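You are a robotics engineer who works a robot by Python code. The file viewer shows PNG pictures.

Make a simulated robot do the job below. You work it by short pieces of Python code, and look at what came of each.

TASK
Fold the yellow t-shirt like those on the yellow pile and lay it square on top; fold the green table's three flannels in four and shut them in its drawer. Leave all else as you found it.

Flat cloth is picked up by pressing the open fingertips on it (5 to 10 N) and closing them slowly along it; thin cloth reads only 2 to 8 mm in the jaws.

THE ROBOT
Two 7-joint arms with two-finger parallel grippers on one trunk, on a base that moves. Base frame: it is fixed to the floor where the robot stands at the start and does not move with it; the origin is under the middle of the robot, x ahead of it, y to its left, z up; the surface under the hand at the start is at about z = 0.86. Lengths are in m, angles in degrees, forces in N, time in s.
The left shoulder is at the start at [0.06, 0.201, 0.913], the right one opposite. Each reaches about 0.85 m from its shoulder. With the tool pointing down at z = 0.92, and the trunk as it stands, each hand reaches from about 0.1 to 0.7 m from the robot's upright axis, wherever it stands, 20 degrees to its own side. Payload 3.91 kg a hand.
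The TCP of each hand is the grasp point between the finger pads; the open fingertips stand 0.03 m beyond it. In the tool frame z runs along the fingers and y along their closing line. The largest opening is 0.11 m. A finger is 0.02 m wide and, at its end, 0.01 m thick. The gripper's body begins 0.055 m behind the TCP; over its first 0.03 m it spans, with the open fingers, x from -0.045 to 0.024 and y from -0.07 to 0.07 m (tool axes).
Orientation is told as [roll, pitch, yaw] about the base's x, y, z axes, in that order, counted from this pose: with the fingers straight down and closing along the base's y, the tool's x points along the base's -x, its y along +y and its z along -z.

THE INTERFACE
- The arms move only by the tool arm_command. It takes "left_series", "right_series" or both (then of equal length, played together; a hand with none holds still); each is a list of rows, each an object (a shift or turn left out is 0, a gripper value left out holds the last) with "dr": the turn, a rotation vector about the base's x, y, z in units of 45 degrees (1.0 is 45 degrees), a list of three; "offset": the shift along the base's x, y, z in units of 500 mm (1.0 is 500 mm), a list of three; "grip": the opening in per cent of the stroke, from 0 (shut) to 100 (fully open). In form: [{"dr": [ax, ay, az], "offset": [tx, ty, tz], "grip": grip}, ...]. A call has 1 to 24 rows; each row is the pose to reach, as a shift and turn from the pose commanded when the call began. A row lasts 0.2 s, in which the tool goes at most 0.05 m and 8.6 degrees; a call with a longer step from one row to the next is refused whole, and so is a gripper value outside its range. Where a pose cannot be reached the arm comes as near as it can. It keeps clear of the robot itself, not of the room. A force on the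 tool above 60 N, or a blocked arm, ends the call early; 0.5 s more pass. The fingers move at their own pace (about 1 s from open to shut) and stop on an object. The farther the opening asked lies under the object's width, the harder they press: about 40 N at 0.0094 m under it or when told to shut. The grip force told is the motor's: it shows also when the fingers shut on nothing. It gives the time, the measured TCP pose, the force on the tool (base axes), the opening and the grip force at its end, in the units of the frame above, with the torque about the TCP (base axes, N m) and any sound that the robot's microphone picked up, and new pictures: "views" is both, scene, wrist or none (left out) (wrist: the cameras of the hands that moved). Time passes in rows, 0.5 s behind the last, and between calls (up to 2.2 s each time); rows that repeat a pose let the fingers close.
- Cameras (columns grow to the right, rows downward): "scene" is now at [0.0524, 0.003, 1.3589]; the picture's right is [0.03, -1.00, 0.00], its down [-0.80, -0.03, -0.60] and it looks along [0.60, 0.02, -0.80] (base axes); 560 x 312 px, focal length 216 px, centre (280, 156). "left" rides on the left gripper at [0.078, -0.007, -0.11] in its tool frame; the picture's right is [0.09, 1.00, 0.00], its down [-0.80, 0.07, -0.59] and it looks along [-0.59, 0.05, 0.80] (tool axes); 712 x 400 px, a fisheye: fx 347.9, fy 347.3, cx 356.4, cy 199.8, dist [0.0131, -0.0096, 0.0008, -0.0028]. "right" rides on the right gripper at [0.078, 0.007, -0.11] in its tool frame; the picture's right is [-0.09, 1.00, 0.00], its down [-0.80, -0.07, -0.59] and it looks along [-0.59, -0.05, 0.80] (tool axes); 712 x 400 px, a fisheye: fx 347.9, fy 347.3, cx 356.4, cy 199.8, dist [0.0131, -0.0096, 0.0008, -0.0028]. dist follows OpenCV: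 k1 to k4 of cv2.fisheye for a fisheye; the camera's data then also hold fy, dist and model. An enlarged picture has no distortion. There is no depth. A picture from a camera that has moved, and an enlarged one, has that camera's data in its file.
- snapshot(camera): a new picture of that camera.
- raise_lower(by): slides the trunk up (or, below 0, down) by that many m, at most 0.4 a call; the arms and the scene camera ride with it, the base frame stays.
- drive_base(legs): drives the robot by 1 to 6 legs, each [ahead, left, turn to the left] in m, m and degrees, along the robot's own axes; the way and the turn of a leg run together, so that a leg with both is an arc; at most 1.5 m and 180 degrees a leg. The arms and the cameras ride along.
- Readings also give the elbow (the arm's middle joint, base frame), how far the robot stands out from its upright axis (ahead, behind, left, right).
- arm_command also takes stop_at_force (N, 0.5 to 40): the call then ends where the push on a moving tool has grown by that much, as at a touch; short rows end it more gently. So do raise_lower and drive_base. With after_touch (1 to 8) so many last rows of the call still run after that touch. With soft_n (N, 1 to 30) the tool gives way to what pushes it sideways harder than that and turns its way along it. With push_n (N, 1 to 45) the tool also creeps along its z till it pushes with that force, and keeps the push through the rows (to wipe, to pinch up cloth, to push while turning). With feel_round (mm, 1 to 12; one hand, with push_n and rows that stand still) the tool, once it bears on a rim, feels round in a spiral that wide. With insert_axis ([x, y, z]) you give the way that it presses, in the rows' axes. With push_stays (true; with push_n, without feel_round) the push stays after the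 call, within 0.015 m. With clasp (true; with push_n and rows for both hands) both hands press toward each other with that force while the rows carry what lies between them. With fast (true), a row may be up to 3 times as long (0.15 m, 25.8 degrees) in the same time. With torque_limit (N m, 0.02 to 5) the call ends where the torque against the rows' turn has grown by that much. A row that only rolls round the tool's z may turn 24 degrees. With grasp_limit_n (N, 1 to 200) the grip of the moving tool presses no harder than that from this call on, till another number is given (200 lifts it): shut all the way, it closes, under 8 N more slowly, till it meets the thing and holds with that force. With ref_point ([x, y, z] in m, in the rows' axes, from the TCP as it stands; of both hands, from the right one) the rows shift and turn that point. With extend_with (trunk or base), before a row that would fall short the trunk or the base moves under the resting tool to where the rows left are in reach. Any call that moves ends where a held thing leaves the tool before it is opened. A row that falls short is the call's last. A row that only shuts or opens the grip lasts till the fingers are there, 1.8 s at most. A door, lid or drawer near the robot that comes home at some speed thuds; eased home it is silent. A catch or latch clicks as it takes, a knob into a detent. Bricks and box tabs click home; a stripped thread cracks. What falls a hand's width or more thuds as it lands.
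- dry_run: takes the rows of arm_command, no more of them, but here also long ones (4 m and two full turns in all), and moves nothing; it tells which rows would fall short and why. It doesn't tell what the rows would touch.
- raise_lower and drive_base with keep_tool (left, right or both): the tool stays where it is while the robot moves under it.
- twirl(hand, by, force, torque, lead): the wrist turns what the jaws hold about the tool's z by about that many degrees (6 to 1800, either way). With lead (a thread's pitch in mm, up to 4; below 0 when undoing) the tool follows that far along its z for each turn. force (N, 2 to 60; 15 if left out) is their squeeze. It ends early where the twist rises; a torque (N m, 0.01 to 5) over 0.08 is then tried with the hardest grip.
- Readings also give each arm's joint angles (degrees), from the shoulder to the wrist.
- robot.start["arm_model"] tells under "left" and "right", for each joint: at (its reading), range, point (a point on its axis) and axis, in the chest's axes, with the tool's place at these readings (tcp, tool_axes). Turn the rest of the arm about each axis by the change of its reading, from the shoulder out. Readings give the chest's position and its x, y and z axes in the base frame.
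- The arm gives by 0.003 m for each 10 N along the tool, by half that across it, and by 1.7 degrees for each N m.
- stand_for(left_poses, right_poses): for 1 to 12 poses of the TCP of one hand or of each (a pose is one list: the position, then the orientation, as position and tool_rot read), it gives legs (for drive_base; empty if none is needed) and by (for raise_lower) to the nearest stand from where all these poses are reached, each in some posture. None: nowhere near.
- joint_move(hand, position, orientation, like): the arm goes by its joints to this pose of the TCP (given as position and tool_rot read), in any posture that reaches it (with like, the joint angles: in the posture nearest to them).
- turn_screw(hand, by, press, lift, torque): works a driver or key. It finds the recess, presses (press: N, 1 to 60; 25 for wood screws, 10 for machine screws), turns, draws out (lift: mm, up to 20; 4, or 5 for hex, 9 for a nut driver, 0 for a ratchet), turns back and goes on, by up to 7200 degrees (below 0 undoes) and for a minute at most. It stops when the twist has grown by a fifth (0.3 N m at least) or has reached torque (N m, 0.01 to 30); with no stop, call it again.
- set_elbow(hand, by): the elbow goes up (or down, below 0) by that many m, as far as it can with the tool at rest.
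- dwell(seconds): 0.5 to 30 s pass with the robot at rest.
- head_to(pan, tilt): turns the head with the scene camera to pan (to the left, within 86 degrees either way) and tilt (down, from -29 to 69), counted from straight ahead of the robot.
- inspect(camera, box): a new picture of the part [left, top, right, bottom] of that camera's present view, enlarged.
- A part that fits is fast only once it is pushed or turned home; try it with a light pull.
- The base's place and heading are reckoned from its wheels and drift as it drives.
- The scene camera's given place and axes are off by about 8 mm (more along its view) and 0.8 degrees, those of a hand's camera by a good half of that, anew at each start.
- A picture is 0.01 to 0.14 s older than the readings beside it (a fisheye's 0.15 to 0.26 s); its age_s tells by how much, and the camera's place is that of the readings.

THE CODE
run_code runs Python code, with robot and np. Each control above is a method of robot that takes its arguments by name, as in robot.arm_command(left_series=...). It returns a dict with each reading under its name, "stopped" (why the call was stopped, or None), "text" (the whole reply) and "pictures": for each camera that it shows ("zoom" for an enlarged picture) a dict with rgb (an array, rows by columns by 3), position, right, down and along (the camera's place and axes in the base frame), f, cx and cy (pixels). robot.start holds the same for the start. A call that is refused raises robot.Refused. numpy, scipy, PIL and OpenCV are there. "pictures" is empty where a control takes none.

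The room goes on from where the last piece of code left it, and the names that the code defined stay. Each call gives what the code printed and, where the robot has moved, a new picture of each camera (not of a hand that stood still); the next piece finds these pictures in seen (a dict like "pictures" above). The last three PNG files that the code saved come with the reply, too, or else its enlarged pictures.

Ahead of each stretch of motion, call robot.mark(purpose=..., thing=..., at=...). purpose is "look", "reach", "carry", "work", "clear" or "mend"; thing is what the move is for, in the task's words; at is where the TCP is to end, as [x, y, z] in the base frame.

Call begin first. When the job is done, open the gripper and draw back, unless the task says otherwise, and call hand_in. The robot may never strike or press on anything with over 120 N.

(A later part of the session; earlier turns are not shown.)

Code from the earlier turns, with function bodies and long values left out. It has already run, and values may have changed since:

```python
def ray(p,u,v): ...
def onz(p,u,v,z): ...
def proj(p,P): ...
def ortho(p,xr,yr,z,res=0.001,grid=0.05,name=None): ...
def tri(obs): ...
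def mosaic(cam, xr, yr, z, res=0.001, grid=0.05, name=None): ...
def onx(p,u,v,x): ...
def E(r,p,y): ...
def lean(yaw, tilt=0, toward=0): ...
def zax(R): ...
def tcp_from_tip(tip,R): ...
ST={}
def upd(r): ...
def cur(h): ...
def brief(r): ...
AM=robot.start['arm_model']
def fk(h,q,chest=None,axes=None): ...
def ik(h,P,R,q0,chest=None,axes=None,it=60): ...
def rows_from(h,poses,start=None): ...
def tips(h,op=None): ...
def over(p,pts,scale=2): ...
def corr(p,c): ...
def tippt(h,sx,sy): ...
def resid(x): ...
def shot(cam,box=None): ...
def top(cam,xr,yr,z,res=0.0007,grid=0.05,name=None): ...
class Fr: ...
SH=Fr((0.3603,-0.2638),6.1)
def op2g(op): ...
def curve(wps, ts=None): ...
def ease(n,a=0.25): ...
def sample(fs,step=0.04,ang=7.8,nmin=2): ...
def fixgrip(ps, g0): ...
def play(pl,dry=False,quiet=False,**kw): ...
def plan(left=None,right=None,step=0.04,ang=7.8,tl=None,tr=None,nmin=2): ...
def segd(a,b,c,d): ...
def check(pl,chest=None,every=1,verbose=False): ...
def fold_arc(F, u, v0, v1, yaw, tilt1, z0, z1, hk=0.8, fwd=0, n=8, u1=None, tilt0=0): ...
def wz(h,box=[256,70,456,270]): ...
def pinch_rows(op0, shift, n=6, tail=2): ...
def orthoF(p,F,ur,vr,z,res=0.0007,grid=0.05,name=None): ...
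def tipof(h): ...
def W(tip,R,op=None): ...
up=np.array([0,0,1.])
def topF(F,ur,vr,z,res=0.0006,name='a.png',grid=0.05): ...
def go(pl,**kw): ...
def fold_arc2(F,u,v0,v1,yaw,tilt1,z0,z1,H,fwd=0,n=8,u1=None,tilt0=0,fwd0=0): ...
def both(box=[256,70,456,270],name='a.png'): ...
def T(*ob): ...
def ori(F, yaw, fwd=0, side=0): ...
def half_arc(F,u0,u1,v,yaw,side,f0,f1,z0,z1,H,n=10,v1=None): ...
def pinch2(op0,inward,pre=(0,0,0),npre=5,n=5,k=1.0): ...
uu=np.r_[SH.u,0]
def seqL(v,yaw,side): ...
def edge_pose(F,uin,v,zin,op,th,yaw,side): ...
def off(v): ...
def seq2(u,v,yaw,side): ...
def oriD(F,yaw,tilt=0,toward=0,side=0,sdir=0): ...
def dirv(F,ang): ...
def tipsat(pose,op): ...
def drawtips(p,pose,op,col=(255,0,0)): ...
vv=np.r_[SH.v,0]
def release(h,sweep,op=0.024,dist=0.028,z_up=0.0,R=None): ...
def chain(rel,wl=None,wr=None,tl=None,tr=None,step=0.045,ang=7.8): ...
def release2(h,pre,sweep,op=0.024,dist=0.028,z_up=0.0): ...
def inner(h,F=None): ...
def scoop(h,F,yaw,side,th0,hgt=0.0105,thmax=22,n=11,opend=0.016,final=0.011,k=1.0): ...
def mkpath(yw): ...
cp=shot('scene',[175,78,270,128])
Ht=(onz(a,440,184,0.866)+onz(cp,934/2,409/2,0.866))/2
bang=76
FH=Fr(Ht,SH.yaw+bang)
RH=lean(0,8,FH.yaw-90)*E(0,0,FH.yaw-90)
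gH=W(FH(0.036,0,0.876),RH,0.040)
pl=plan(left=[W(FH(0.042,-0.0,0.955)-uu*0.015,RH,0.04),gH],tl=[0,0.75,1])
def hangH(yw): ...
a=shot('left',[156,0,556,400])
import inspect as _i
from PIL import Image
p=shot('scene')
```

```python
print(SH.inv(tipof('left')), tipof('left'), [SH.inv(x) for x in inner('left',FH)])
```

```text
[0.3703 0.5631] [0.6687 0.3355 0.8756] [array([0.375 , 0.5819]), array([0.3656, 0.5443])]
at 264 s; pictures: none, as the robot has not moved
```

```python
robot.mark(purpose="reach",thing="pink flannel",at=[0.662,0.352,0.893])
r=robot.arm_command(left_series=pinch2(0.0388, np.r_[FH.u,0], pre=-0.004*up+0.004*np.r_[FH.v,0], npre=5, n=6), push_n=8); brief(r)
print(tipof('left'))
```

```text
t 267.5 stopped None base [0.0507, 0.1475, 6.2] chest z 0.9136
  left [0.6646, 0.3514, 0.8938] [-0.2, -7.8, -7.8] F [-1.0, -1.4, 7.5] open 0.0044 gf 40.3 elb [0.347, 0.476, 1.092] q [6.4, 53.7, 42.4, 54.9, -52.9, 83.5, 14.9]
  right [0.427, 0.0379, 0.9946] [0.0, 0.1, 20.8] F [-0.2, -0.2, 0.6] open 0.0275 gf 0.1 elb [0.183, -0.156, 1.231] q [-6.8, 6.9, 21.9, 99.5, -20.2, 84.5, 17.8]
  > left joints allow a turn about the tool's z of: [190.0, -170.0]
[0.6686 0.3507 0.8641]
at 268 s; pictures: scene, left
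```

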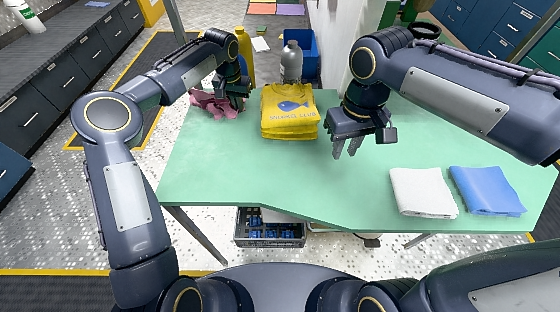

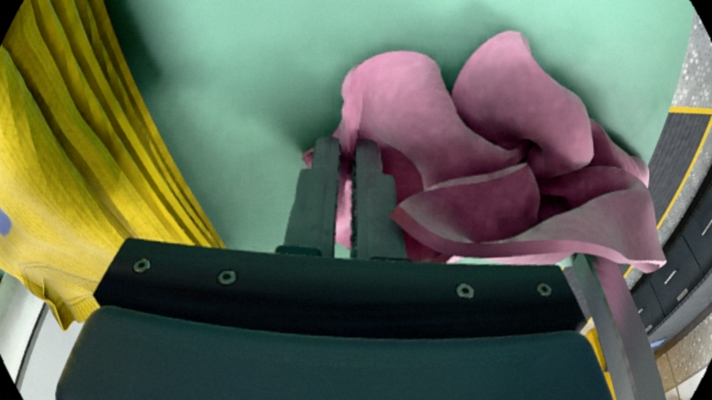

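```python
pl=plan(left=hangH(-90)); check(pl)
robot.mark(purpose="work",thing="pink flannel",at=[float(x) for x in pl['left'][-1][0]])
r=go(pl)
p=shot('scene'); Image.fromarray(p['rgb']).resize((1120,624)).save('s.png')
```

```text
n 17 L err/top/ext [0.0002 1.2353 0.5748] R [0.     1.1996 0.4214] arm gap 0.29313594679588956
dry: every row is in reach
t 271.5 stopped None base [0.0507, 0.1475, 6.2] chest z 0.9137
  left [0.4946, 0.3778, 1.1871] [78.2, 0.2, -69.1] F [0.1, -0.1, -0.6] open 0.0044 gf 39.9 elb [0.008, 0.397, 1.239] q [38.7, -16.7, 63.3, 107.3, -77.0, 38.8, -12.2]
  right [0.4271, 0.0381, 0.9946] [0.0, 0.1, 20.8] F [0.0, -0.4, 0.8] open 0.0275 gf 0.0 elb [0.1829, -0.155, 1.231] q [-6.7, 7.1, 21.9, 99.4, -20.3, 84.4, 17.8]
  > left joints allow a turn about the tool's z of: [160.0, -230.0]
at 272 s; pictures: scene, left, s.png
```

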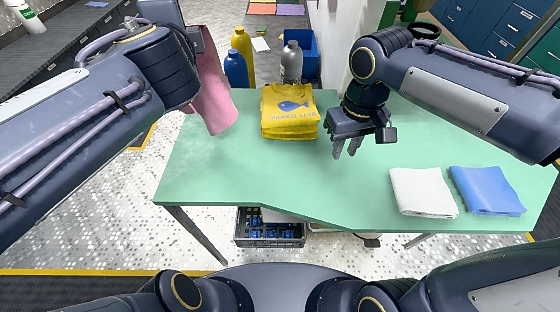

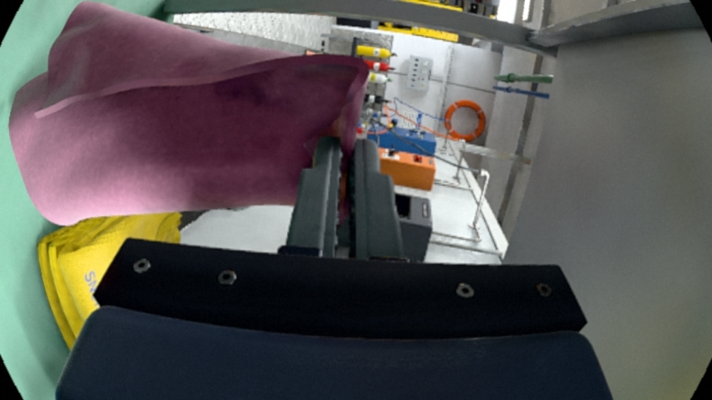

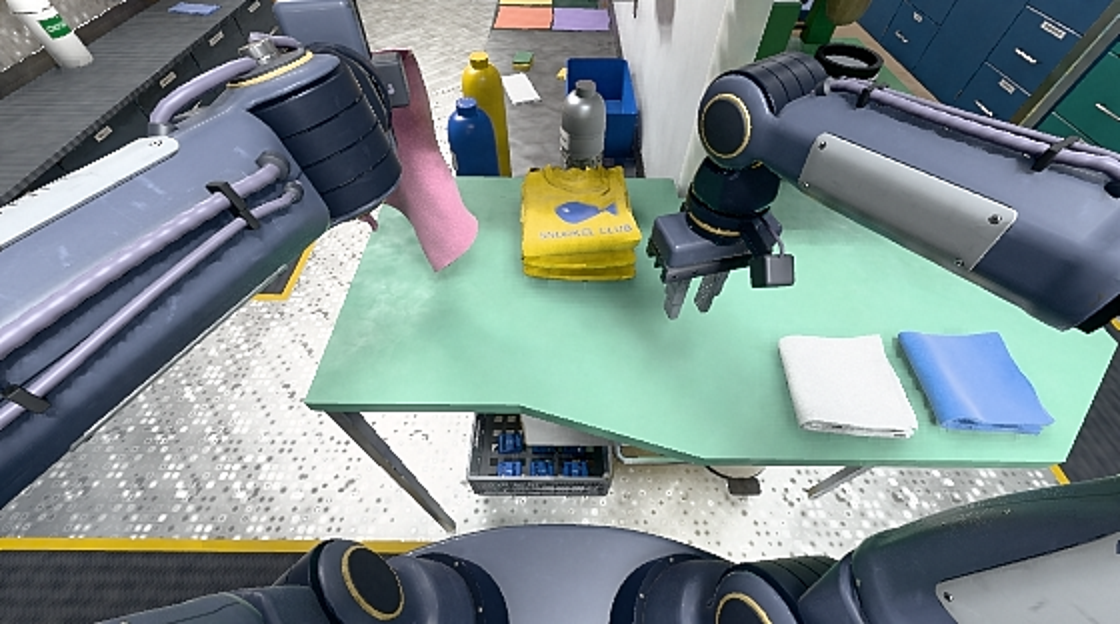

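```python
a=shot('scene',[150,10,290,150]); Image.fromarray(a['rgb']).save('a.png'); print(a['rgb'].shape)
b=shot('left'); Image.fromarray(b['rgb']).resize((1424,800)).save('b.png')
c=shot('right'); Image.fromarray(c['rgb']).resize((1424,800)).save('c.png')
```

```text
(312, 560, 3)
at 277 s; pictures: a.png, b.png, c.png
```

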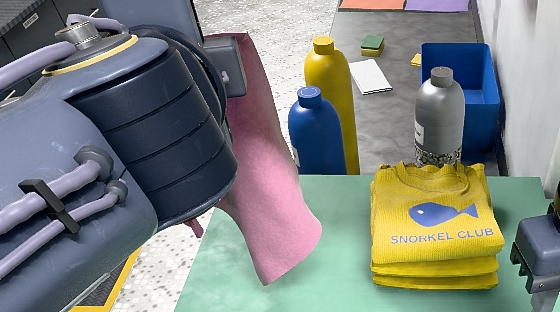

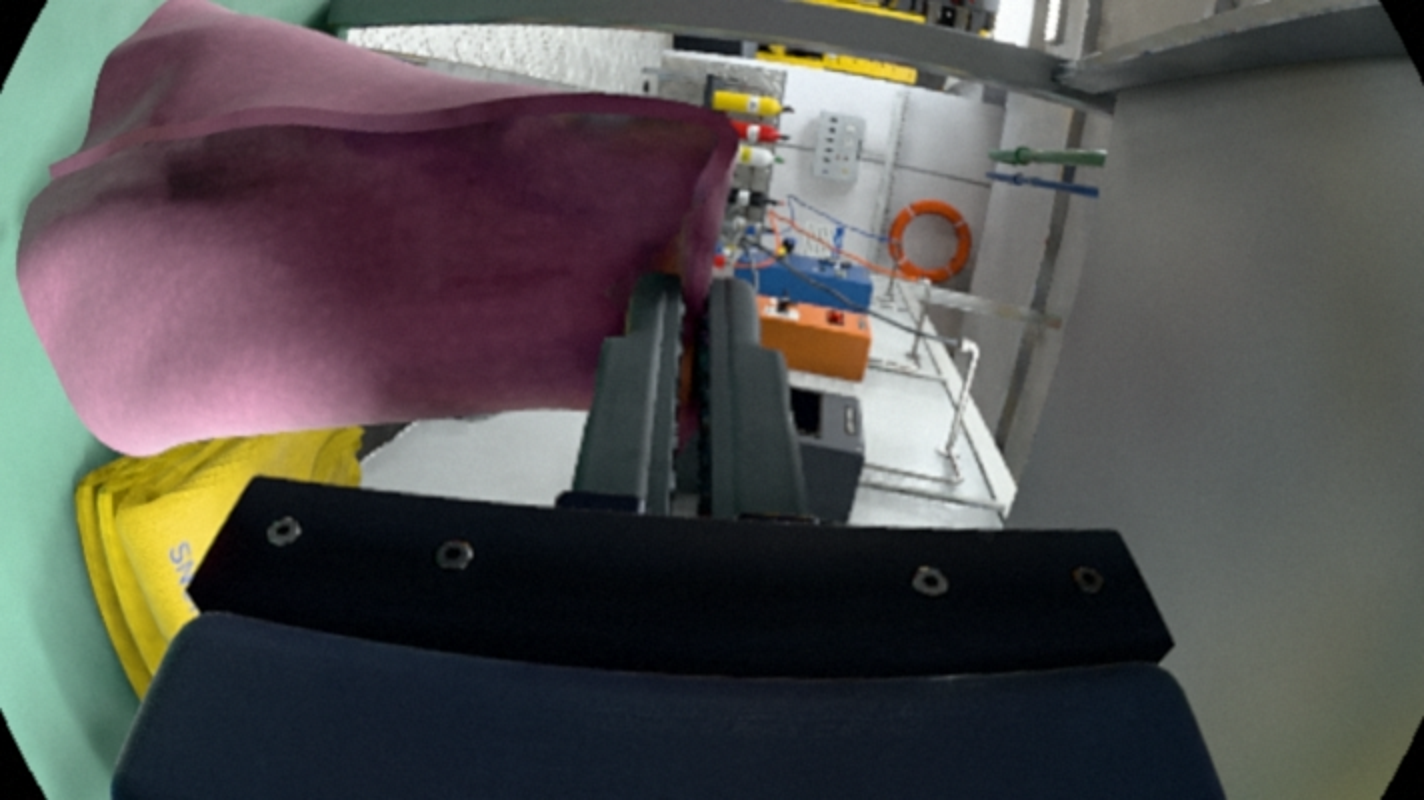

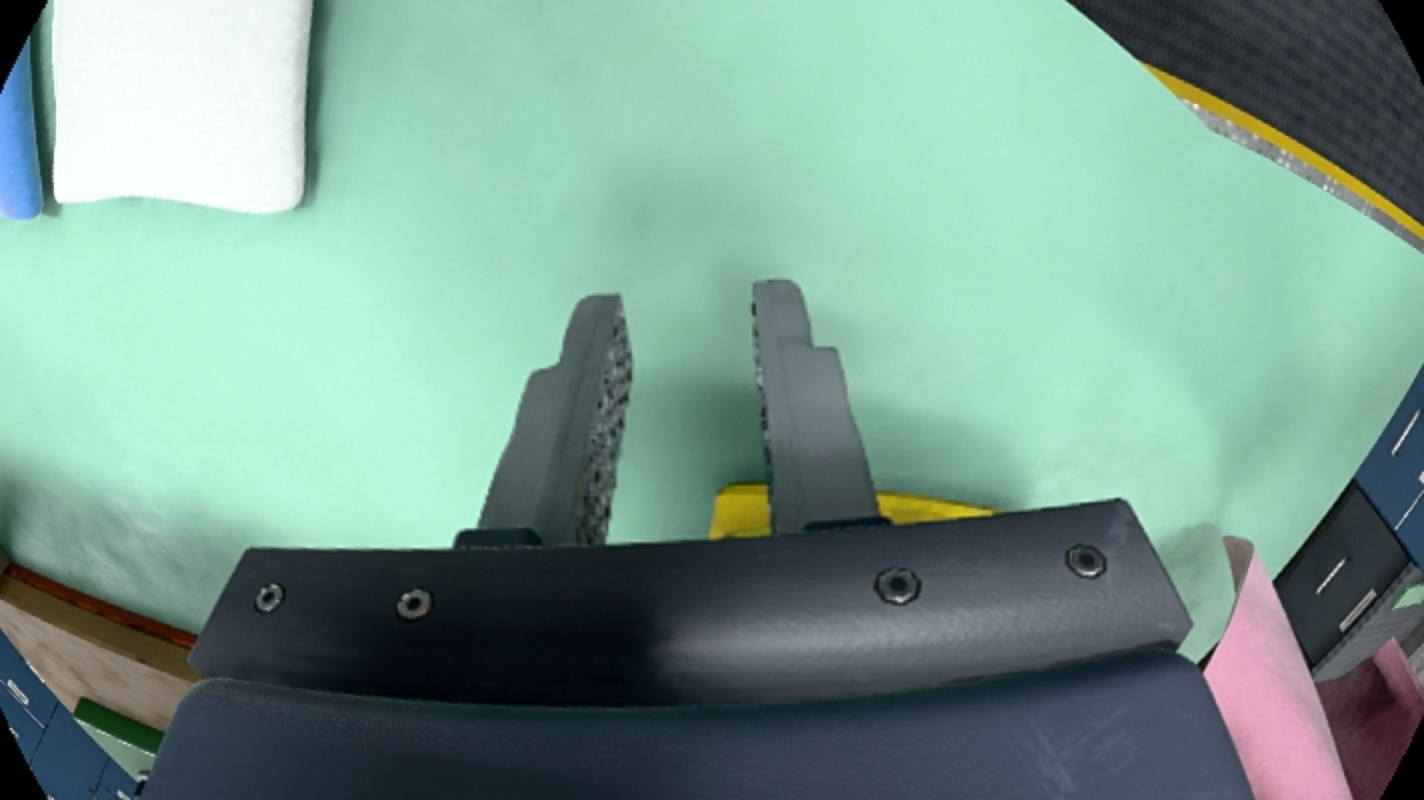

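```python
a=shot('scene',[170,70,260,145]); Image.fromarray(a['rgb']).resize((1120,624)).save('a.png')
b=shot('left',[0,0,260,250]); Image.fromarray(b['rgb']).resize((1424,800)).save('b.png'); print(b['rgb'].shape)
c=shot('right',[560,240,712,400]); Image.fromarray(c['rgb']).resize((1424,800)).save('c.png')
for p in (a,b,c): print(SH.inv(np.array(p['position'])),p['position'][2],p['f'],p['cx'],p['cy'])
```

```text
(712, 712, 3)
[-0.2085  0.4378] 1.3578995605456479 896.6 550.4 357.8
[0.0791 0.6724] 1.2077843406610893 299.2 641.6 641.6
[0.0196 0.2851] 1.100890051213541 353.7 -46.6 -46.6
at 282 s; pictures: a.png, b.png, c.png
```

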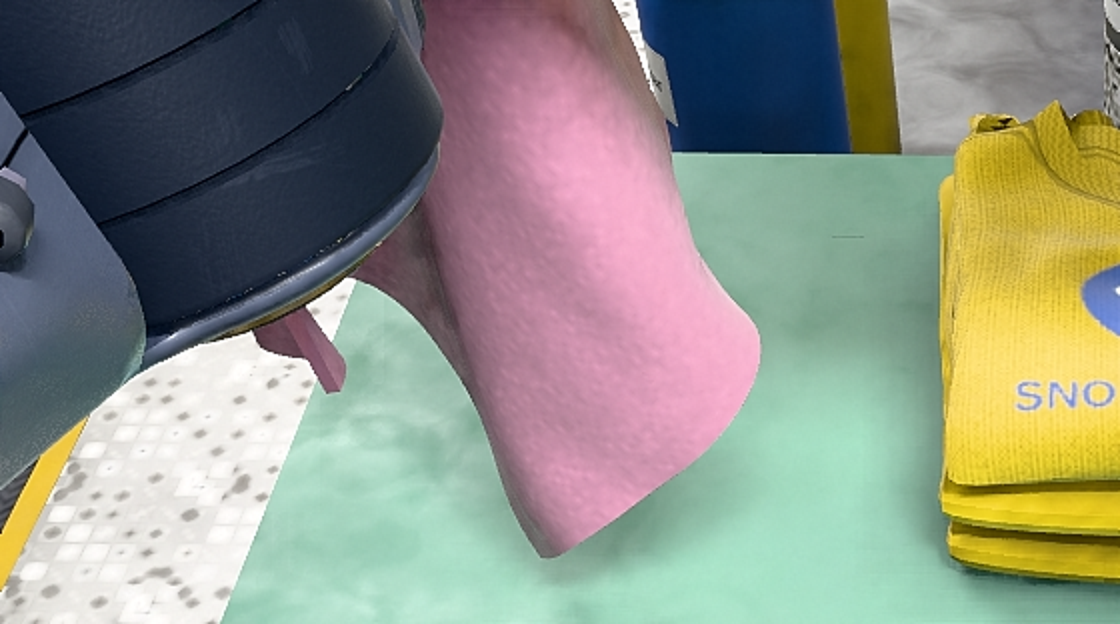

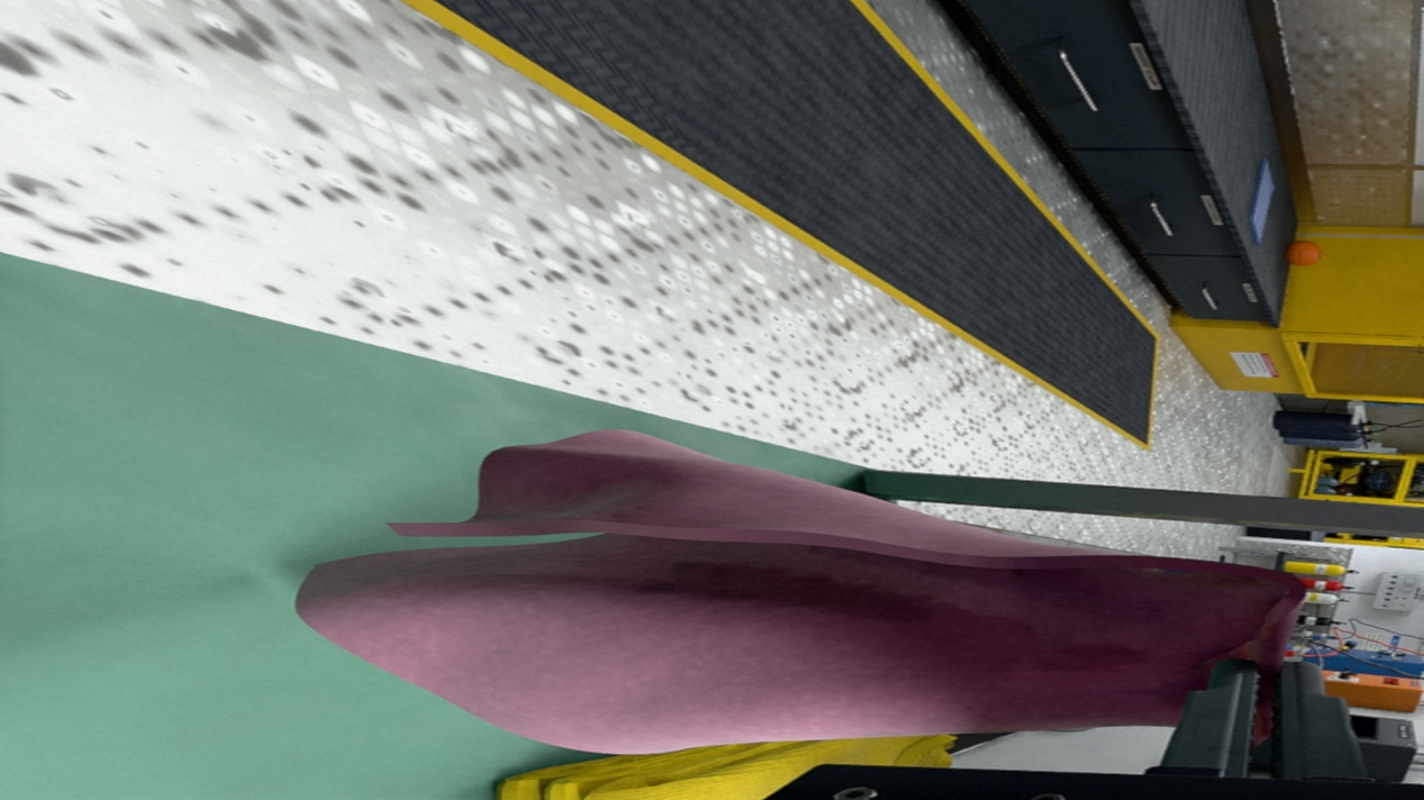

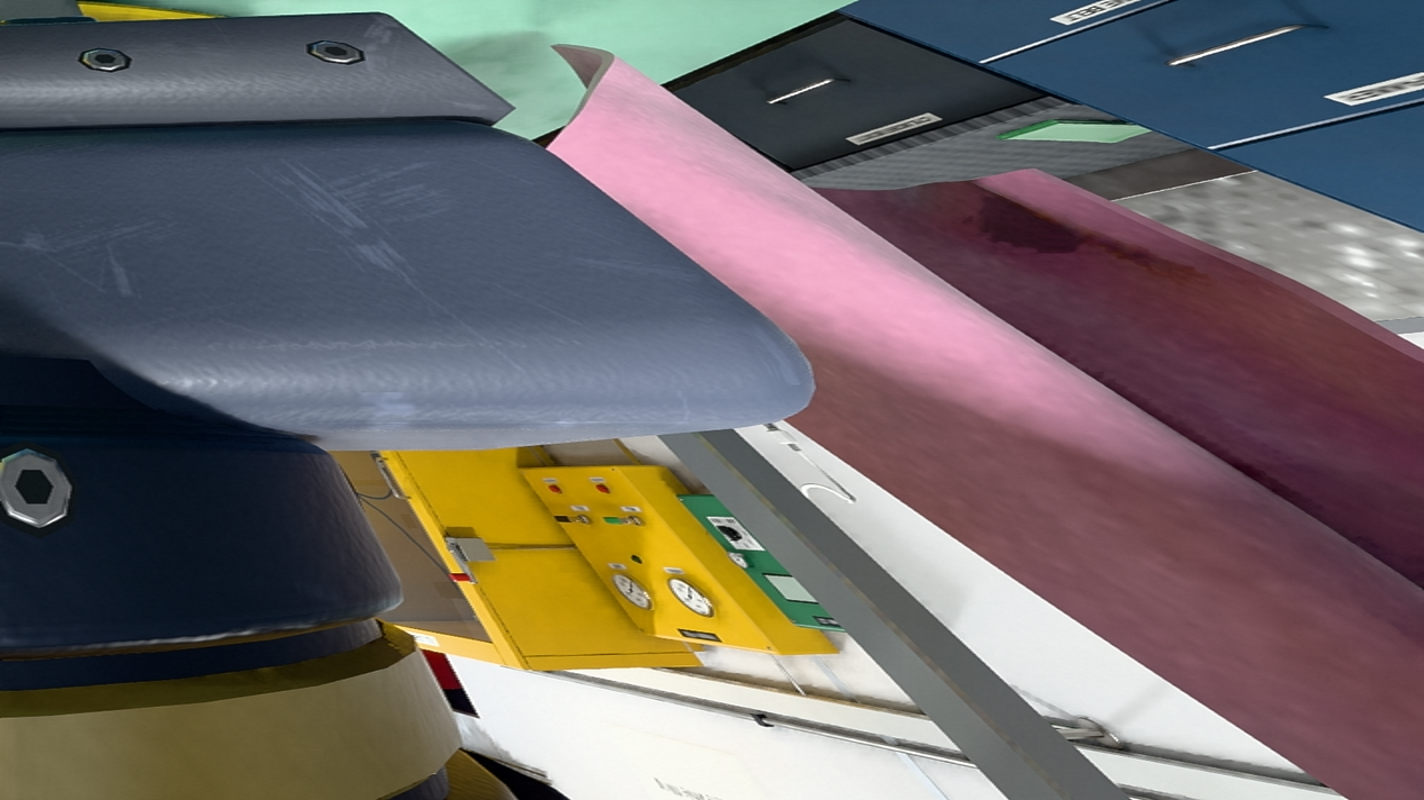

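```python
sy=712/800
print(c['rgb'].shape)
A=T((a,338/2,385/2),(b,393/2,529*sy),(c,1035/2,172*sy))
Bt=T((a,548/2,555/2),(b,300/2,600*sy),(c,606/2,53*sy))
Cc=T((a,757/2,350/2),(b,600/2,750*sy))
print('grip',SH.inv(tipof('left')),tipof('left')[2], np.linalg.norm(A-tipof('left')), np.linalg.norm(Bt-tipof('left')),np.linalg.norm(Cc-tipof('left')))
for z in (0.865,0.88,0.9): print(z,SH.inv(onz(c,np.array(555/2),np.array(47*sy),z)))
```

```text
(712, 712, 3)
[0.1879 0.6647] 0.9976 [array([-2. ,  2.1]), array([3.2, 2.6]), array([-0.9,  1.1])]
[0.212 0.627] 0.9002 [array([4.1, 0. ]), array([ 3.6, -2.4]), array([ 3. , -1.1])]
[0.2188 0.5504] 0.9778 [array([-5.5, 10.9]), array([16.4,  3. ])]
grip [0.2301 0.6312] 1.1809651558205443 0.19113808187114517 0.2813962729558589 0.21891606824510054
0.865 [0.2446 0.6537]
0.88 [0.2303 0.6303]
0.9 [0.2112 0.599 ]
at 282 s; pictures: none, as the robot has not moved
```

```python
import linecache
fn=hangH.__code__.co_filename; print(fn, pinch2.__code__.co_filename)
ks=[k for k in linecache.cache if k.startswith(fn[:4])]; print(len(ks),ks[-30:])
```

```text
code102 code32
113 ['code83', 'code84', 'code85', 'code86', 'code87', 'code88', 'code89', 'code90', 'code91', 'code92', 'code93', 'code94', 'code95', 'code96', 'code97', 'code98', 'code99', 'code100', 'code101', 'code102', 'code103', 'code104', 'code105', 'code106', 'code107', 'code108', 'code109', 'code110', 'code111', 'code112']
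at 282 s; pictures: none, as the robot has not moved
```

```python
q=topF(SH,(-0.08,0.5),(0.2,0.85),0.861,res=0.0008)
print(AM['left']['range'],AM['right']['range'])
print([ (k,ST[k]) for k in ST if 'stands' in k])
print(T((shot('left'),40,242),(a,0,0)) if False else '')
```

```text
[[-129.0, 129.0], [-84.0, 118.0], [-147.0, 147.0], [2.0, 152.0], [-164.0, 164.0], [-115.0, 115.0], [-172.0, 172.0]] [[-129.0, 129.0], [-84.0, 118.0], [-147.0, 147.0], [2.0, 152.0], [-164.0, 164.0], [-115.0, 115.0], [-172.0, 172.0]]
[('stands out', [0.5, 0.29, 0.32, 0.39])]
at 283 s; pictures: a.png
```

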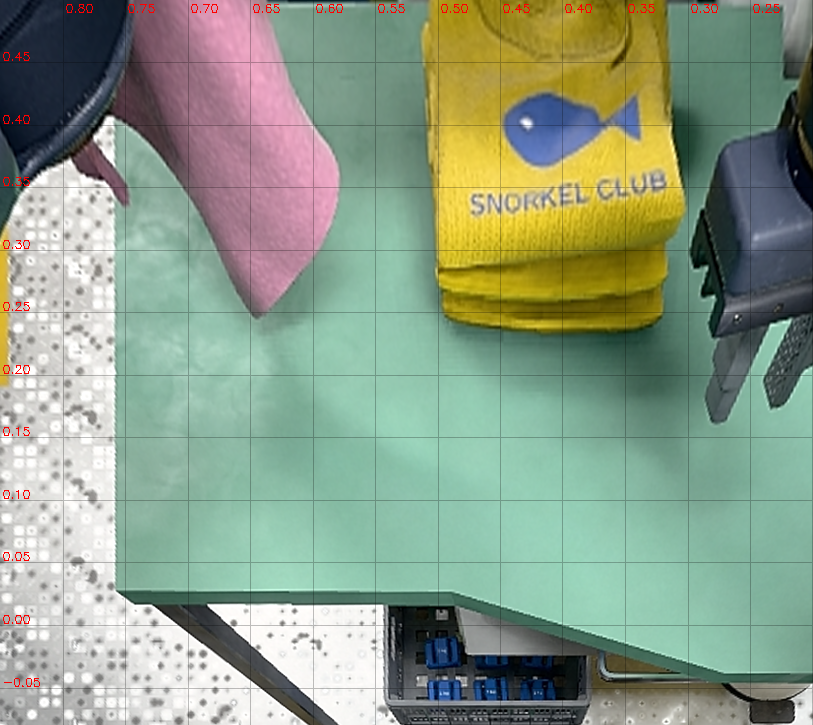

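```python
robot.mark(purpose='carry',thing='pink flannel',at=[float(x) for x in cur('left')[0]-0.02*uu+0.15*vv])
r=brief(robot.drive_base(legs=[[-0.02,0.15,0.0]]))
print(SH.inv(ST['robot x, y, heading'][:2]))
tipL=SH(0.19,0.70,1.183); RL=oriD(SH,-90-45,78,-45)
RRg=oriD(SH,70,58,70)
pl=plan(left=[W(tipL,RL)],right=[W(SH(0.14,0.53,1.01),RRg,0.05)],ang=5.5)
check(pl,verbose=True,every=3); t=play(pl,dry=True)
```

```text
t 285.0 stopped None base [0.0125, 0.2862, 6.3] chest z 0.9137
  left [0.4587, 0.526, 1.187] [78.2, 0.1, -68.9] F [-0.1, -0.3, -0.9] open 0.0044 gf 40.2 elb [-0.028, 0.543, 1.239] q [38.7, -16.7, 63.3, 107.3, -77.0, 38.8, -12.2]
  right [0.3925, 0.186, 0.9947] [0.0, 0.1, 21.0] F [-0.1, -0.3, 0.6] open 0.0275 gf 0.0 elb [0.15, -0.009, 1.231] q [-6.7, 7.1, 21.9, 99.4, -20.3, 84.4, 17.8]
[-0.2874  0.5838]
0 [0.    0.    0.386 0.    1.2   0.421 0.297] [ 38. -16.  63. 107. -77.  38. -13.] [ -7.   7.  22.  99. -20.  84.  17.]
3 [0.    0.    0.38  0.    1.202 0.412 0.32 ] [ 31. -17.  53. 109. -72.  29. -20.] [ -5.   4.  22. 101. -17.  77.   9.]
6 [0.    0.    0.376 0.    1.198 0.398 0.342] [ 15. -16.  36. 109. -58.  19. -40.] [ -2.   0.  21. 105. -10.  66.  -7.]
9 [0.    0.    0.38  0.    1.186 0.384 0.346] [-13. -14.   8. 109. -34.  15. -72.] [ -0.  -2.  18. 108.   2.  56. -28.]
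12 [0.    1.231 0.39  0.    1.167 0.375 0.349] [ -46.  -15.  -22.  106.   -8.   18. -106.] [  0.  -2.  13. 110.  18.  51. -53.]
15 [0.    1.232 0.405 0.    1.145 0.371 0.349] [ -68.  -17.  -43.  103.    8.   25. -128.] [  1.  -0.   9. 110.  35.  50. -78.]
18 [0.    1.232 0.413 0.    1.135 0.372 0.349] [ -75.  -17.  -50.  101.   13.   29. -135.] [  2.   1.   8. 110.  42.  52. -89.]
n 19 L err/top/ext [0.0001 1.2318 0.4128] R [0.0002 1.2019 0.4209] arm gap 0.29660257922204
dry: every row is in reach
at 286 s; pictures: scene, right, left
```

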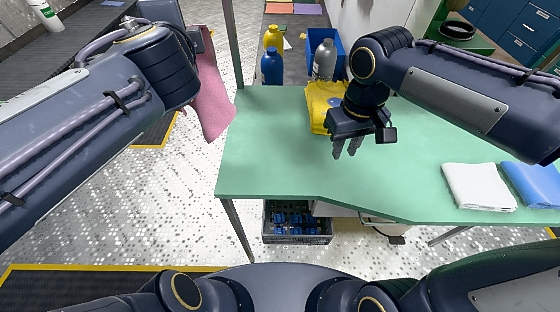

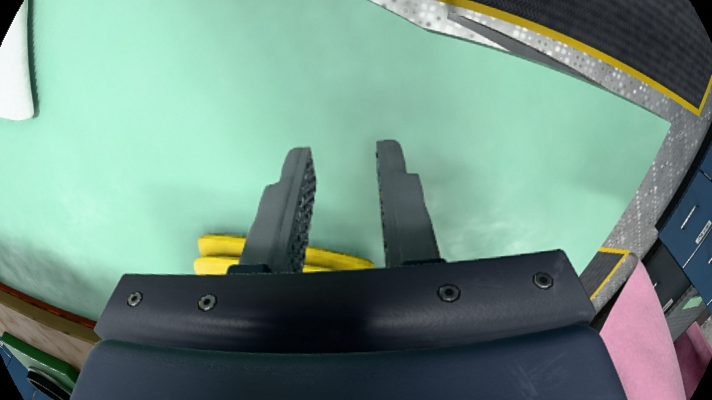

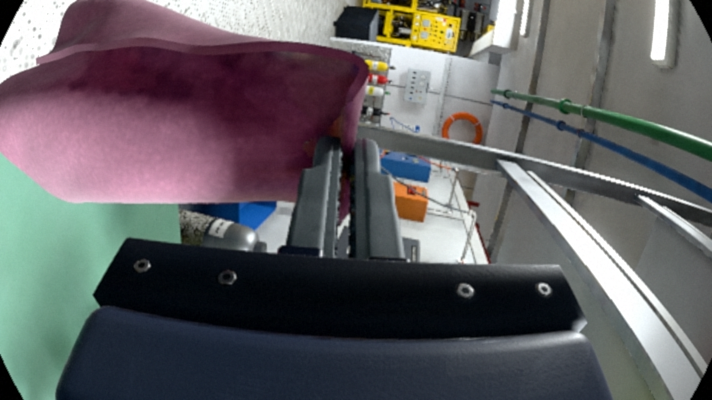

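```python
robot.mark(purpose='reach',thing='pink flannel: second corner',at=[float(x) for x in SH(0.17,0.60,1.01)])
r=go(pl)
c=shot('scene',[160,10,340,170]); Image.fromarray(c['rgb']).resize((1120,624),Image.LANCZOS).save('c.png')
```

```text
dry: every row is in reach
t 291.3 stopped None base [0.0125, 0.2861, 6.3] chest z 0.9137
  left [0.452, 0.4708, 1.1897] [77.9, -0.1, -128.6] F [0.2, 0.1, -0.5] open 0.0044 gf 40.3 elb [0.003, 0.696, 1.182] q [-74.6, -17.7, -48.9, 101.4, 11.2, 28.9, -132.9]
  right [0.437, 0.2539, 1.0261] [-0.1, -58.1, 76.3] F [-0.7, -0.1, 0.0] open 0.0496 gf 0.0 elb [0.116, -0.018, 1.231] q [2.1, 1.1, 8.9, 110.5, 42.0, 52.0, -88.7]
  > left joints allow a turn about the tool's z of: [100.0, -330.0]
  > right joints allow a turn about the tool's z of: [260.0, -80.0]
at 292 s; pictures: scene, right, left, c.png
```

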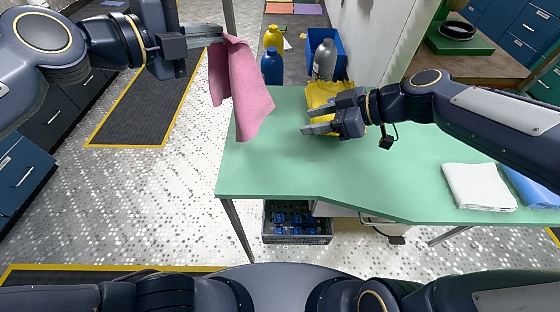

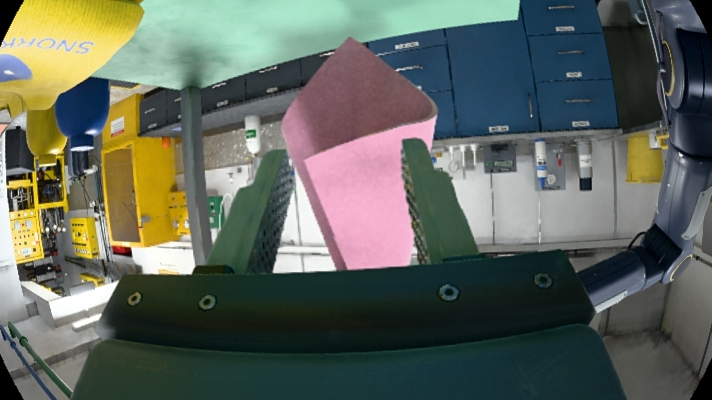

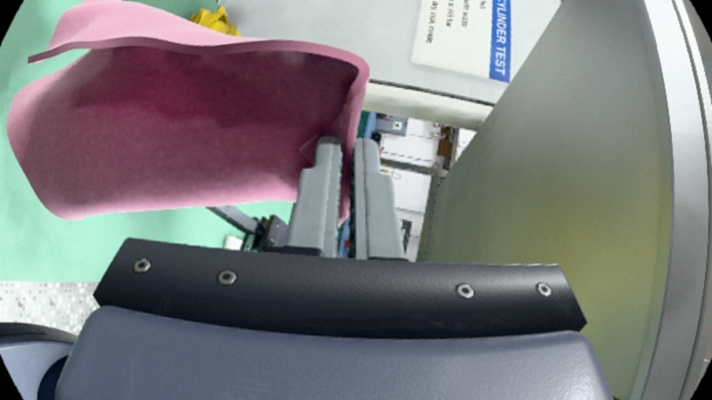

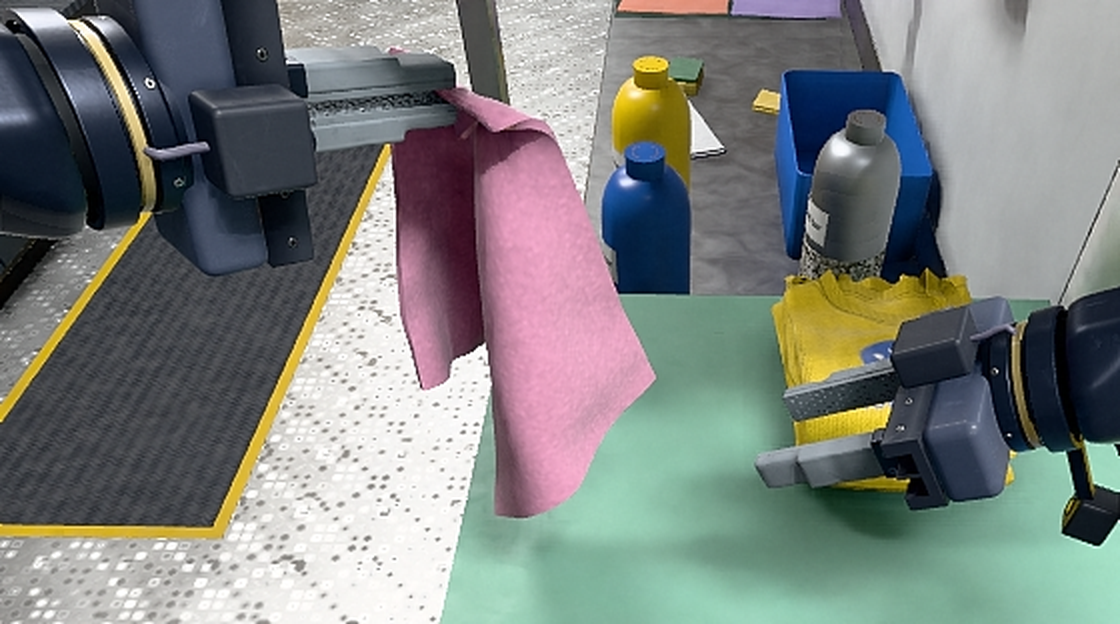

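```python
pr_=shot('right'); b=shot('right',[260,20,460,280]); Image.fromarray(b['rgb']).save('b.png')
Fp=T((pr_,305,160),(c,655/2,378/2))
def epi(p1,u,v,p2,ts):
    d=ray(p1,np.array(u),np.array(v)); o=np.array(p1['position'])
    for t_ in ts:
        X=o+d*t_; print('  ',round(t_,3),SH.inv(X),round(X[2],3),proj(p2,X)*2)
print('edge pt 370,136'); epi(pr_,370,136,c,np.arange(0.18,0.32,0.02))
print('edge pt 436,119'); epi(pr_,436,119,c,np.arange(0.2,0.34,0.02))
print('side pt 335,250'); epi(pr_,332,245,c,np.arange(0.2,0.34,0.02))
print('bottom'); epi(pr_,350,37,c,np.arange(0.26,0.4,0.02))
```

```text
[0.2033 0.6045] 1.0024 [array([ 1. , -1.1]), array([ 0.3, -0.8])]
edge pt 370,136
   0.18 [0.1348 0.5552] 0.997 [734.6128 457.8173]
   0.2 [0.1416 0.5738] 0.995 [703.4104 452.0939]
   0.22 [0.1485 0.5925] 0.993 [672.9208 446.5013]
   0.24 [0.1553 0.6112] 0.991 [643.1198 441.0351]
   0.26 [0.1621 0.6299] 0.989 [613.9844 435.6909]
   0.28 [0.1689 0.6486] 0.987 [585.4925 430.4647]
   0.3 [0.1757 0.6672] 0.985 [557.6231 425.3528]
   0.32 [0.1825 0.6859] 0.982 [530.356  420.3513]
edge pt 436,119
   0.2 [0.1044 0.5826] 0.989 [688.7621 504.9155]
   0.22 [0.1075 0.6022] 0.986 [655.7742 503.9041]
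   0.24 [0.1105 0.6218] 0.983 [623.3343 502.9094]
   0.26 [0.1136 0.6413] 0.98 [591.429  501.9312]
   0.28 [0.1167 0.6609] 0.977 [560.045  500.9689]
   0.3 [0.1198 0.6804] 0.975 [529.1698 500.0222]
   0.32 [0.1229 0.7   ] 0.972 [498.791  499.0908]
   0.34 [0.126  0.7195] 0.969 [468.8967 498.1742]
side pt 335,250
   0.2 [0.1649 0.5606] 1.056 [729.266  346.9261]
   0.22 [0.174 0.578] 1.06 [698.8557 330.9954]
   0.24 [0.1832 0.5953] 1.064 [668.7649 315.232 ]
   0.26 [0.1923 0.6127] 1.067 [638.9885 299.6334]
   0.28 [0.2015 0.63  ] 1.071 [609.5217 284.1969]
   0.3 [0.2106 0.6474] 1.075 [580.3596 268.92  ]
   0.32 [0.2198 0.6647] 1.079 [551.4975 253.8003]
   0.34 [0.2289 0.6821] 1.083 [522.9308 238.8354]
bottom
   0.26 [0.1634 0.6095] 0.917 [648.9611 510.5762]
   0.28 [0.1703 0.6267] 0.909 [625.4765 510.2569]
   0.3 [0.1772 0.6438] 0.901 [602.7924 509.9486]
   0.32 [0.1841 0.6609] 0.894 [580.8685 509.6506]
   0.34 [0.191 0.678] 0.886 [559.6672 509.3624]
   0.36 [0.1979 0.6951] 0.878 [539.1535 509.0835]
   0.38 [0.2049 0.7122] 0.87 [519.2943 508.8136]
   0.4 [0.2118 0.7293] 0.863 [500.0589 508.5521]
at 295 s; pictures: b.png
```

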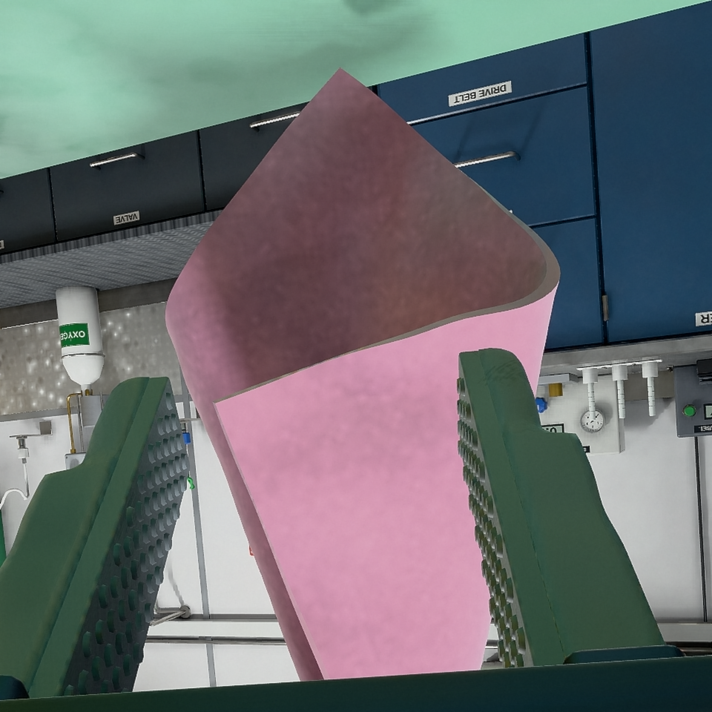

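```python
tipL=SH(0.205,0.70,1.183); RL=oriD(SH,-90-90,78,-90)
rot=RL*cur('left')[1].inv(); Fpred=tipL+rot.apply(Fp-tipof('left')); print(SH.inv(Fpred),Fpred[2])
RRg=oriD(SH,95,55,95); zr=zax(RRg)
pre=Fpred-dirv(SH,95)*0.04+up*0.018
pl=plan(left=[W(tipL,RL)],right=[W(pre,RRg,0.05)],ang=5)
check(pl,verbose=True,every=3)
# test the following grab and spread too
tipR=Fpred+dirv(SH,100)*0.024+up*0.004
Lw=[W(SH(0.205,0.715,1.17),oriD(SH,-90-45,72,-45)),W(SH(0.215,0.725,1.13),ori(SH,-90,63,-10))]
Rw=[W(SH(0.185,0.58,1.07),oriD(SH,92,50,55)),W(SH(0.22,0.535,1.135),ori(SH,90,64,8))]
pg=sample({'right':curve([pl['right'][-1][:2],W(tipR,RRg)])},step=0.02)
s2=sample({'left':curve([pl['left'][-1][:2]]+Lw,[0,1,2]),'right':curve([pg['right'][-1][:2]]+Rw,[0,1,2])},step=0.025,ang=6)
full={'left':pl['left']+[pl['left'][-1]]*len(pg['right'])+s2['left'],'right':pl['right']+pg['right']+s2['right']}
check(full,verbose=True,every=4); t=play(full,dry=True)
```

```text
[0.1467 0.623 ] 1.001983459290808
0 [0.    1.233 0.416 0.    1.135 0.374 0.348] [ -77.  -18.  -52.  101.   13.   30. -135.] [  2.   2.   9. 110.  42.  52. -89.]
3 [0.    1.232 0.448 0.    1.14  0.396 0.346] [ -96.  -19.  -73.   93.   24.   43. -151.] [  1.   6.  10. 105.  39.  57. -89.]
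6 [0.    1.232 0.493 0.    1.147 0.424 0.339] [-118.  -25.  -93.   81.   23.   59. -156.] [ -0.  11.  11.  99.  37.  63. -90.]
9 [0.043 1.22  0.539 0.    1.153 0.452 0.329] [-128.  -39.  -92.   68.    8.   74. -151.] [ -2.  17.  12.  92.  34.  69. -90.]
n 12 L err/top/ext [0.043  1.2326 0.5386] R [0.0001 1.153  0.4516] arm gap 0.3291835823855561
0 [0.    1.233 0.416 0.    1.135 0.374 0.348] [ -77.  -18.  -52.  101.   13.   30. -135.] [  2.   2.   9. 110.  42.  52. -89.]
4 [0.    1.232 0.463 0.    1.142 0.405 0.344] [-104.  -20.  -82.   89.   25.   49. -154.] [  1.   8.  10. 103.  39.  59. -90.]
8 [0.008 1.23  0.525 0.    1.151 0.443 0.333] [-128.  -34.  -95.   72.   14.   69. -153.] [ -1.  15.  12.  94.  35.  67. -90.]
12 [0.073 1.212 0.55  0.    1.153 0.458 0.319] [-128.  -43.  -91.   65.    5.   78. -150.] [ -3.  19.  13.  90.  33.  69. -90.]
16 [0.073 1.212 0.55  0.    1.141 0.451 0.277] [-128.  -43.  -90.   65.    4.   78. -149.] [ -9.  22.  15.  92.  33.  61. -87.]
20 [0.    1.236 0.521 0.    1.166 0.448 0.28 ] [-127.  -37.  -88.   74.    6.   67. -147.] [-10.  17.  14.  93.  29.  57. -85.]
24 [0.    1.241 0.46  0.    1.207 0.44  0.279] [-102.  -23.  -74.   90.    7.   45. -138.] [-14.   9.  11.  95.  17.  49. -80.]
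28 [0.    1.243 0.421 0.    1.236 0.433 0.263] [ -74.  -15.  -48.   99.   -7.   31. -111.] [-22.   4.   9.  96.  -7.  41. -65.]
32 [0.    1.239 0.402 0.    1.243 0.423 0.237] [-45.  -9. -17. 104. -35.  30. -69.] [-32.   2.   8.  99. -47.  40. -39.]
36 [0.    1.235 0.398 0.    1.237 0.416 0.221] [-37.  -7.  -7. 105. -50.  35. -48.] [-35.   3.   8. 101. -65.  44. -27.]
n 37 L err/top/ext [0.0726 1.2434 0.5499] R [0.0001 1.2431 0.4581] arm gap 0.2213447165876435
dry: left hand would fall short: row 7, 8, 9, 10, 11, 12 (row 7: joint 1 at its end (1 is at the shoulder); short by 0.002 m and 3.0 degrees; another posture of the arm reaches the last pose; with extend_with the robot looks for a place from which the rows are in reach)
at 295 s; pictures: scene
```

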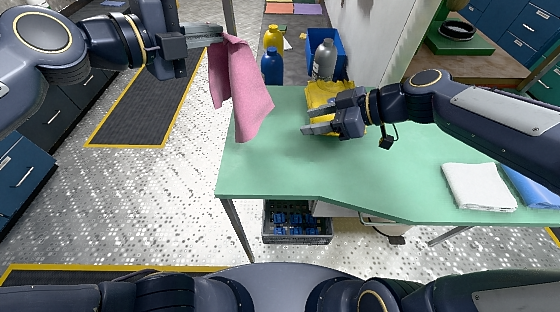

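```python
def trial(tu,tv,az,raz,verbose=False):
    tipL=SH(tu,tv,1.183); RL=oriD(SH,-90+az,78,az)
    rot=RL*cur('left')[1].inv(); Fpred=tipL+rot.apply(Fp-tipof('left'))
    RRg=oriD(SH,raz,55,raz)
    pre=Fpred-dirv(SH,raz)*0.04+up*0.018
    pl=plan(left=[W(tipL,RL)],right=[W(pre,RRg,0.05)],ang=5,step=0.03)
    q={h:ST[h+'_joint angles'] for h in pl}; w=0
    for h in pl:
        for P,R,_ in pl[h]:
            q[h],e,pts=ik(h,P,R,q[h]); w=max(w,e)
    print((tu,tv,az,raz),'corner',SH.inv(Fpred),round(w,4),np.round(q['left']),np.round(q['right']))
    return pl,Fpred,RRg,tipL,RL
for o in [(0.205,0.66,-75,105),(0.205,0.64,-80,100),(0.22,0.62,-80,100),(0.16,0.64,-80,100),(0.23,0.66,-70,108),(0.25,0.66,-75,105)]: trial(*o)
```

```text
(0.205, 0.66, -75, 105) corner [0.1686 0.5706] 0.0011 [-128.  -28.  -95.   80.   17.   56. -152.] [  2.  27.  11.  75.  30.  88. -98.]
(0.205, 0.64, -80, 100) corner [0.161  0.5541] 0.0583 [-128.  -37.  -90.   77.    5.   58. -146.] [  4.  21.   9.  81.  32.  84. -98.]
(0.22, 0.62, -80, 100) corner [0.176  0.5341] 0.1055 [-128.  -40.  -90.   76.   -0.   56. -142.] [  5.  23.   8.  77.  31.  88. -99.]
(0.16, 0.64, -80, 100) corner [0.116  0.5541] 0.0001 [-123.  -27.  -88.   86.   20.   57. -153.] [   4.   14.    9.   91.   33.   83. -100.]
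(0.23, 0.66, -70, 108) corner [0.2016 0.5677] 0.021 [-128.  -32.  -93.   79.    8.   51. -145.] [  1.  35.  11.  63.  28.  94. -97.]
(0.25, 0.66, -75, 105) corner [0.2136 0.5706] 0.0892 [-128.  -41.  -90.   72.   -4.   58. -141.] [  1.  35.  11.  63.  29.  92. -95.]
at 295 s; pictures: none, as the robot has not moved
```

```python
for o in [(0.16,0.69,-78,102),(0.17,0.70,-78,102),(0.15,0.70,-80,100)]: trial(*o)
pl,Fpred,RRg,tipL,RL=trial(0.165,0.70,-78,102)
check(pl)
robot.mark(purpose='reach',thing='pink flannel: second corner',at=[float(x) for x in tcp_from_tip(Fpred,RRg)])
r=go(pl)
c=shot('scene',[160,10,340,170]); Image.fromarray(c['rgb']).resize((1120,624),Image.LANCZOS).save('c.png')
```

```text
(0.16, 0.69, -78, 102) corner [0.119  0.6026] 0.0002 [-113.  -29.  -82.   85.   18.   61. -153.] [ -1.  18.  12.  90.  33.  78. -96.]
(0.17, 0.7, -78, 102) corner [0.129  0.6126] 0.0001 [-115.  -30.  -85.   82.   17.   63. -153.] [ -2.  20.  13.  88.  32.  77. -95.]
(0.15, 0.7, -80, 100) corner [0.106  0.6141] 0.0002 [-111.  -30.  -80.   84.   18.   65. -153.] [ -2.  15.  13.  94.  34.  74. -94.]
(0.165, 0.7, -78, 102) corner [0.124  0.6126] 0.0002 [-113.  -30.  -83.   83.   18.   63. -153.] [ -2.  19.  13.  89.  32.  77. -95.]
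n 9 L err/top/ext [0.0002 1.2326 0.4864] R [0.0001 1.1547 0.4641] arm gap 0.32774763915269933
dry: every row is in reach
t 297.7 stopped None base [0.0125, 0.2861, 6.3] chest z 0.9143
  left [0.4405, 0.4778, 1.1879] [78.4, -0.1, -162.2] F [0.3, -0.1, -0.4] open 0.0044 gf 39.6 elb [0.091, 0.749, 1.136] q [-112.9, -30.0, -82.3, 83.8, 17.5, 62.8, -153.2]
  right [0.4386, 0.297, 1.0364] [0.3, -54.9, 107.7] F [-0.8, 0.0, 0.6] open 0.0496 gf 0.0 elb [0.214, 0.001, 1.217] q [-1.4, 18.4, 12.9, 89.5, 32.3, 76.8, -94.6]
  > left joints allow a turn about the tool's z of: [50.0, -340.0]
  > right joints allow a turn about the tool's z of: [270.0, -80.0]
at 299 s; pictures: scene, right, left, c.png
```

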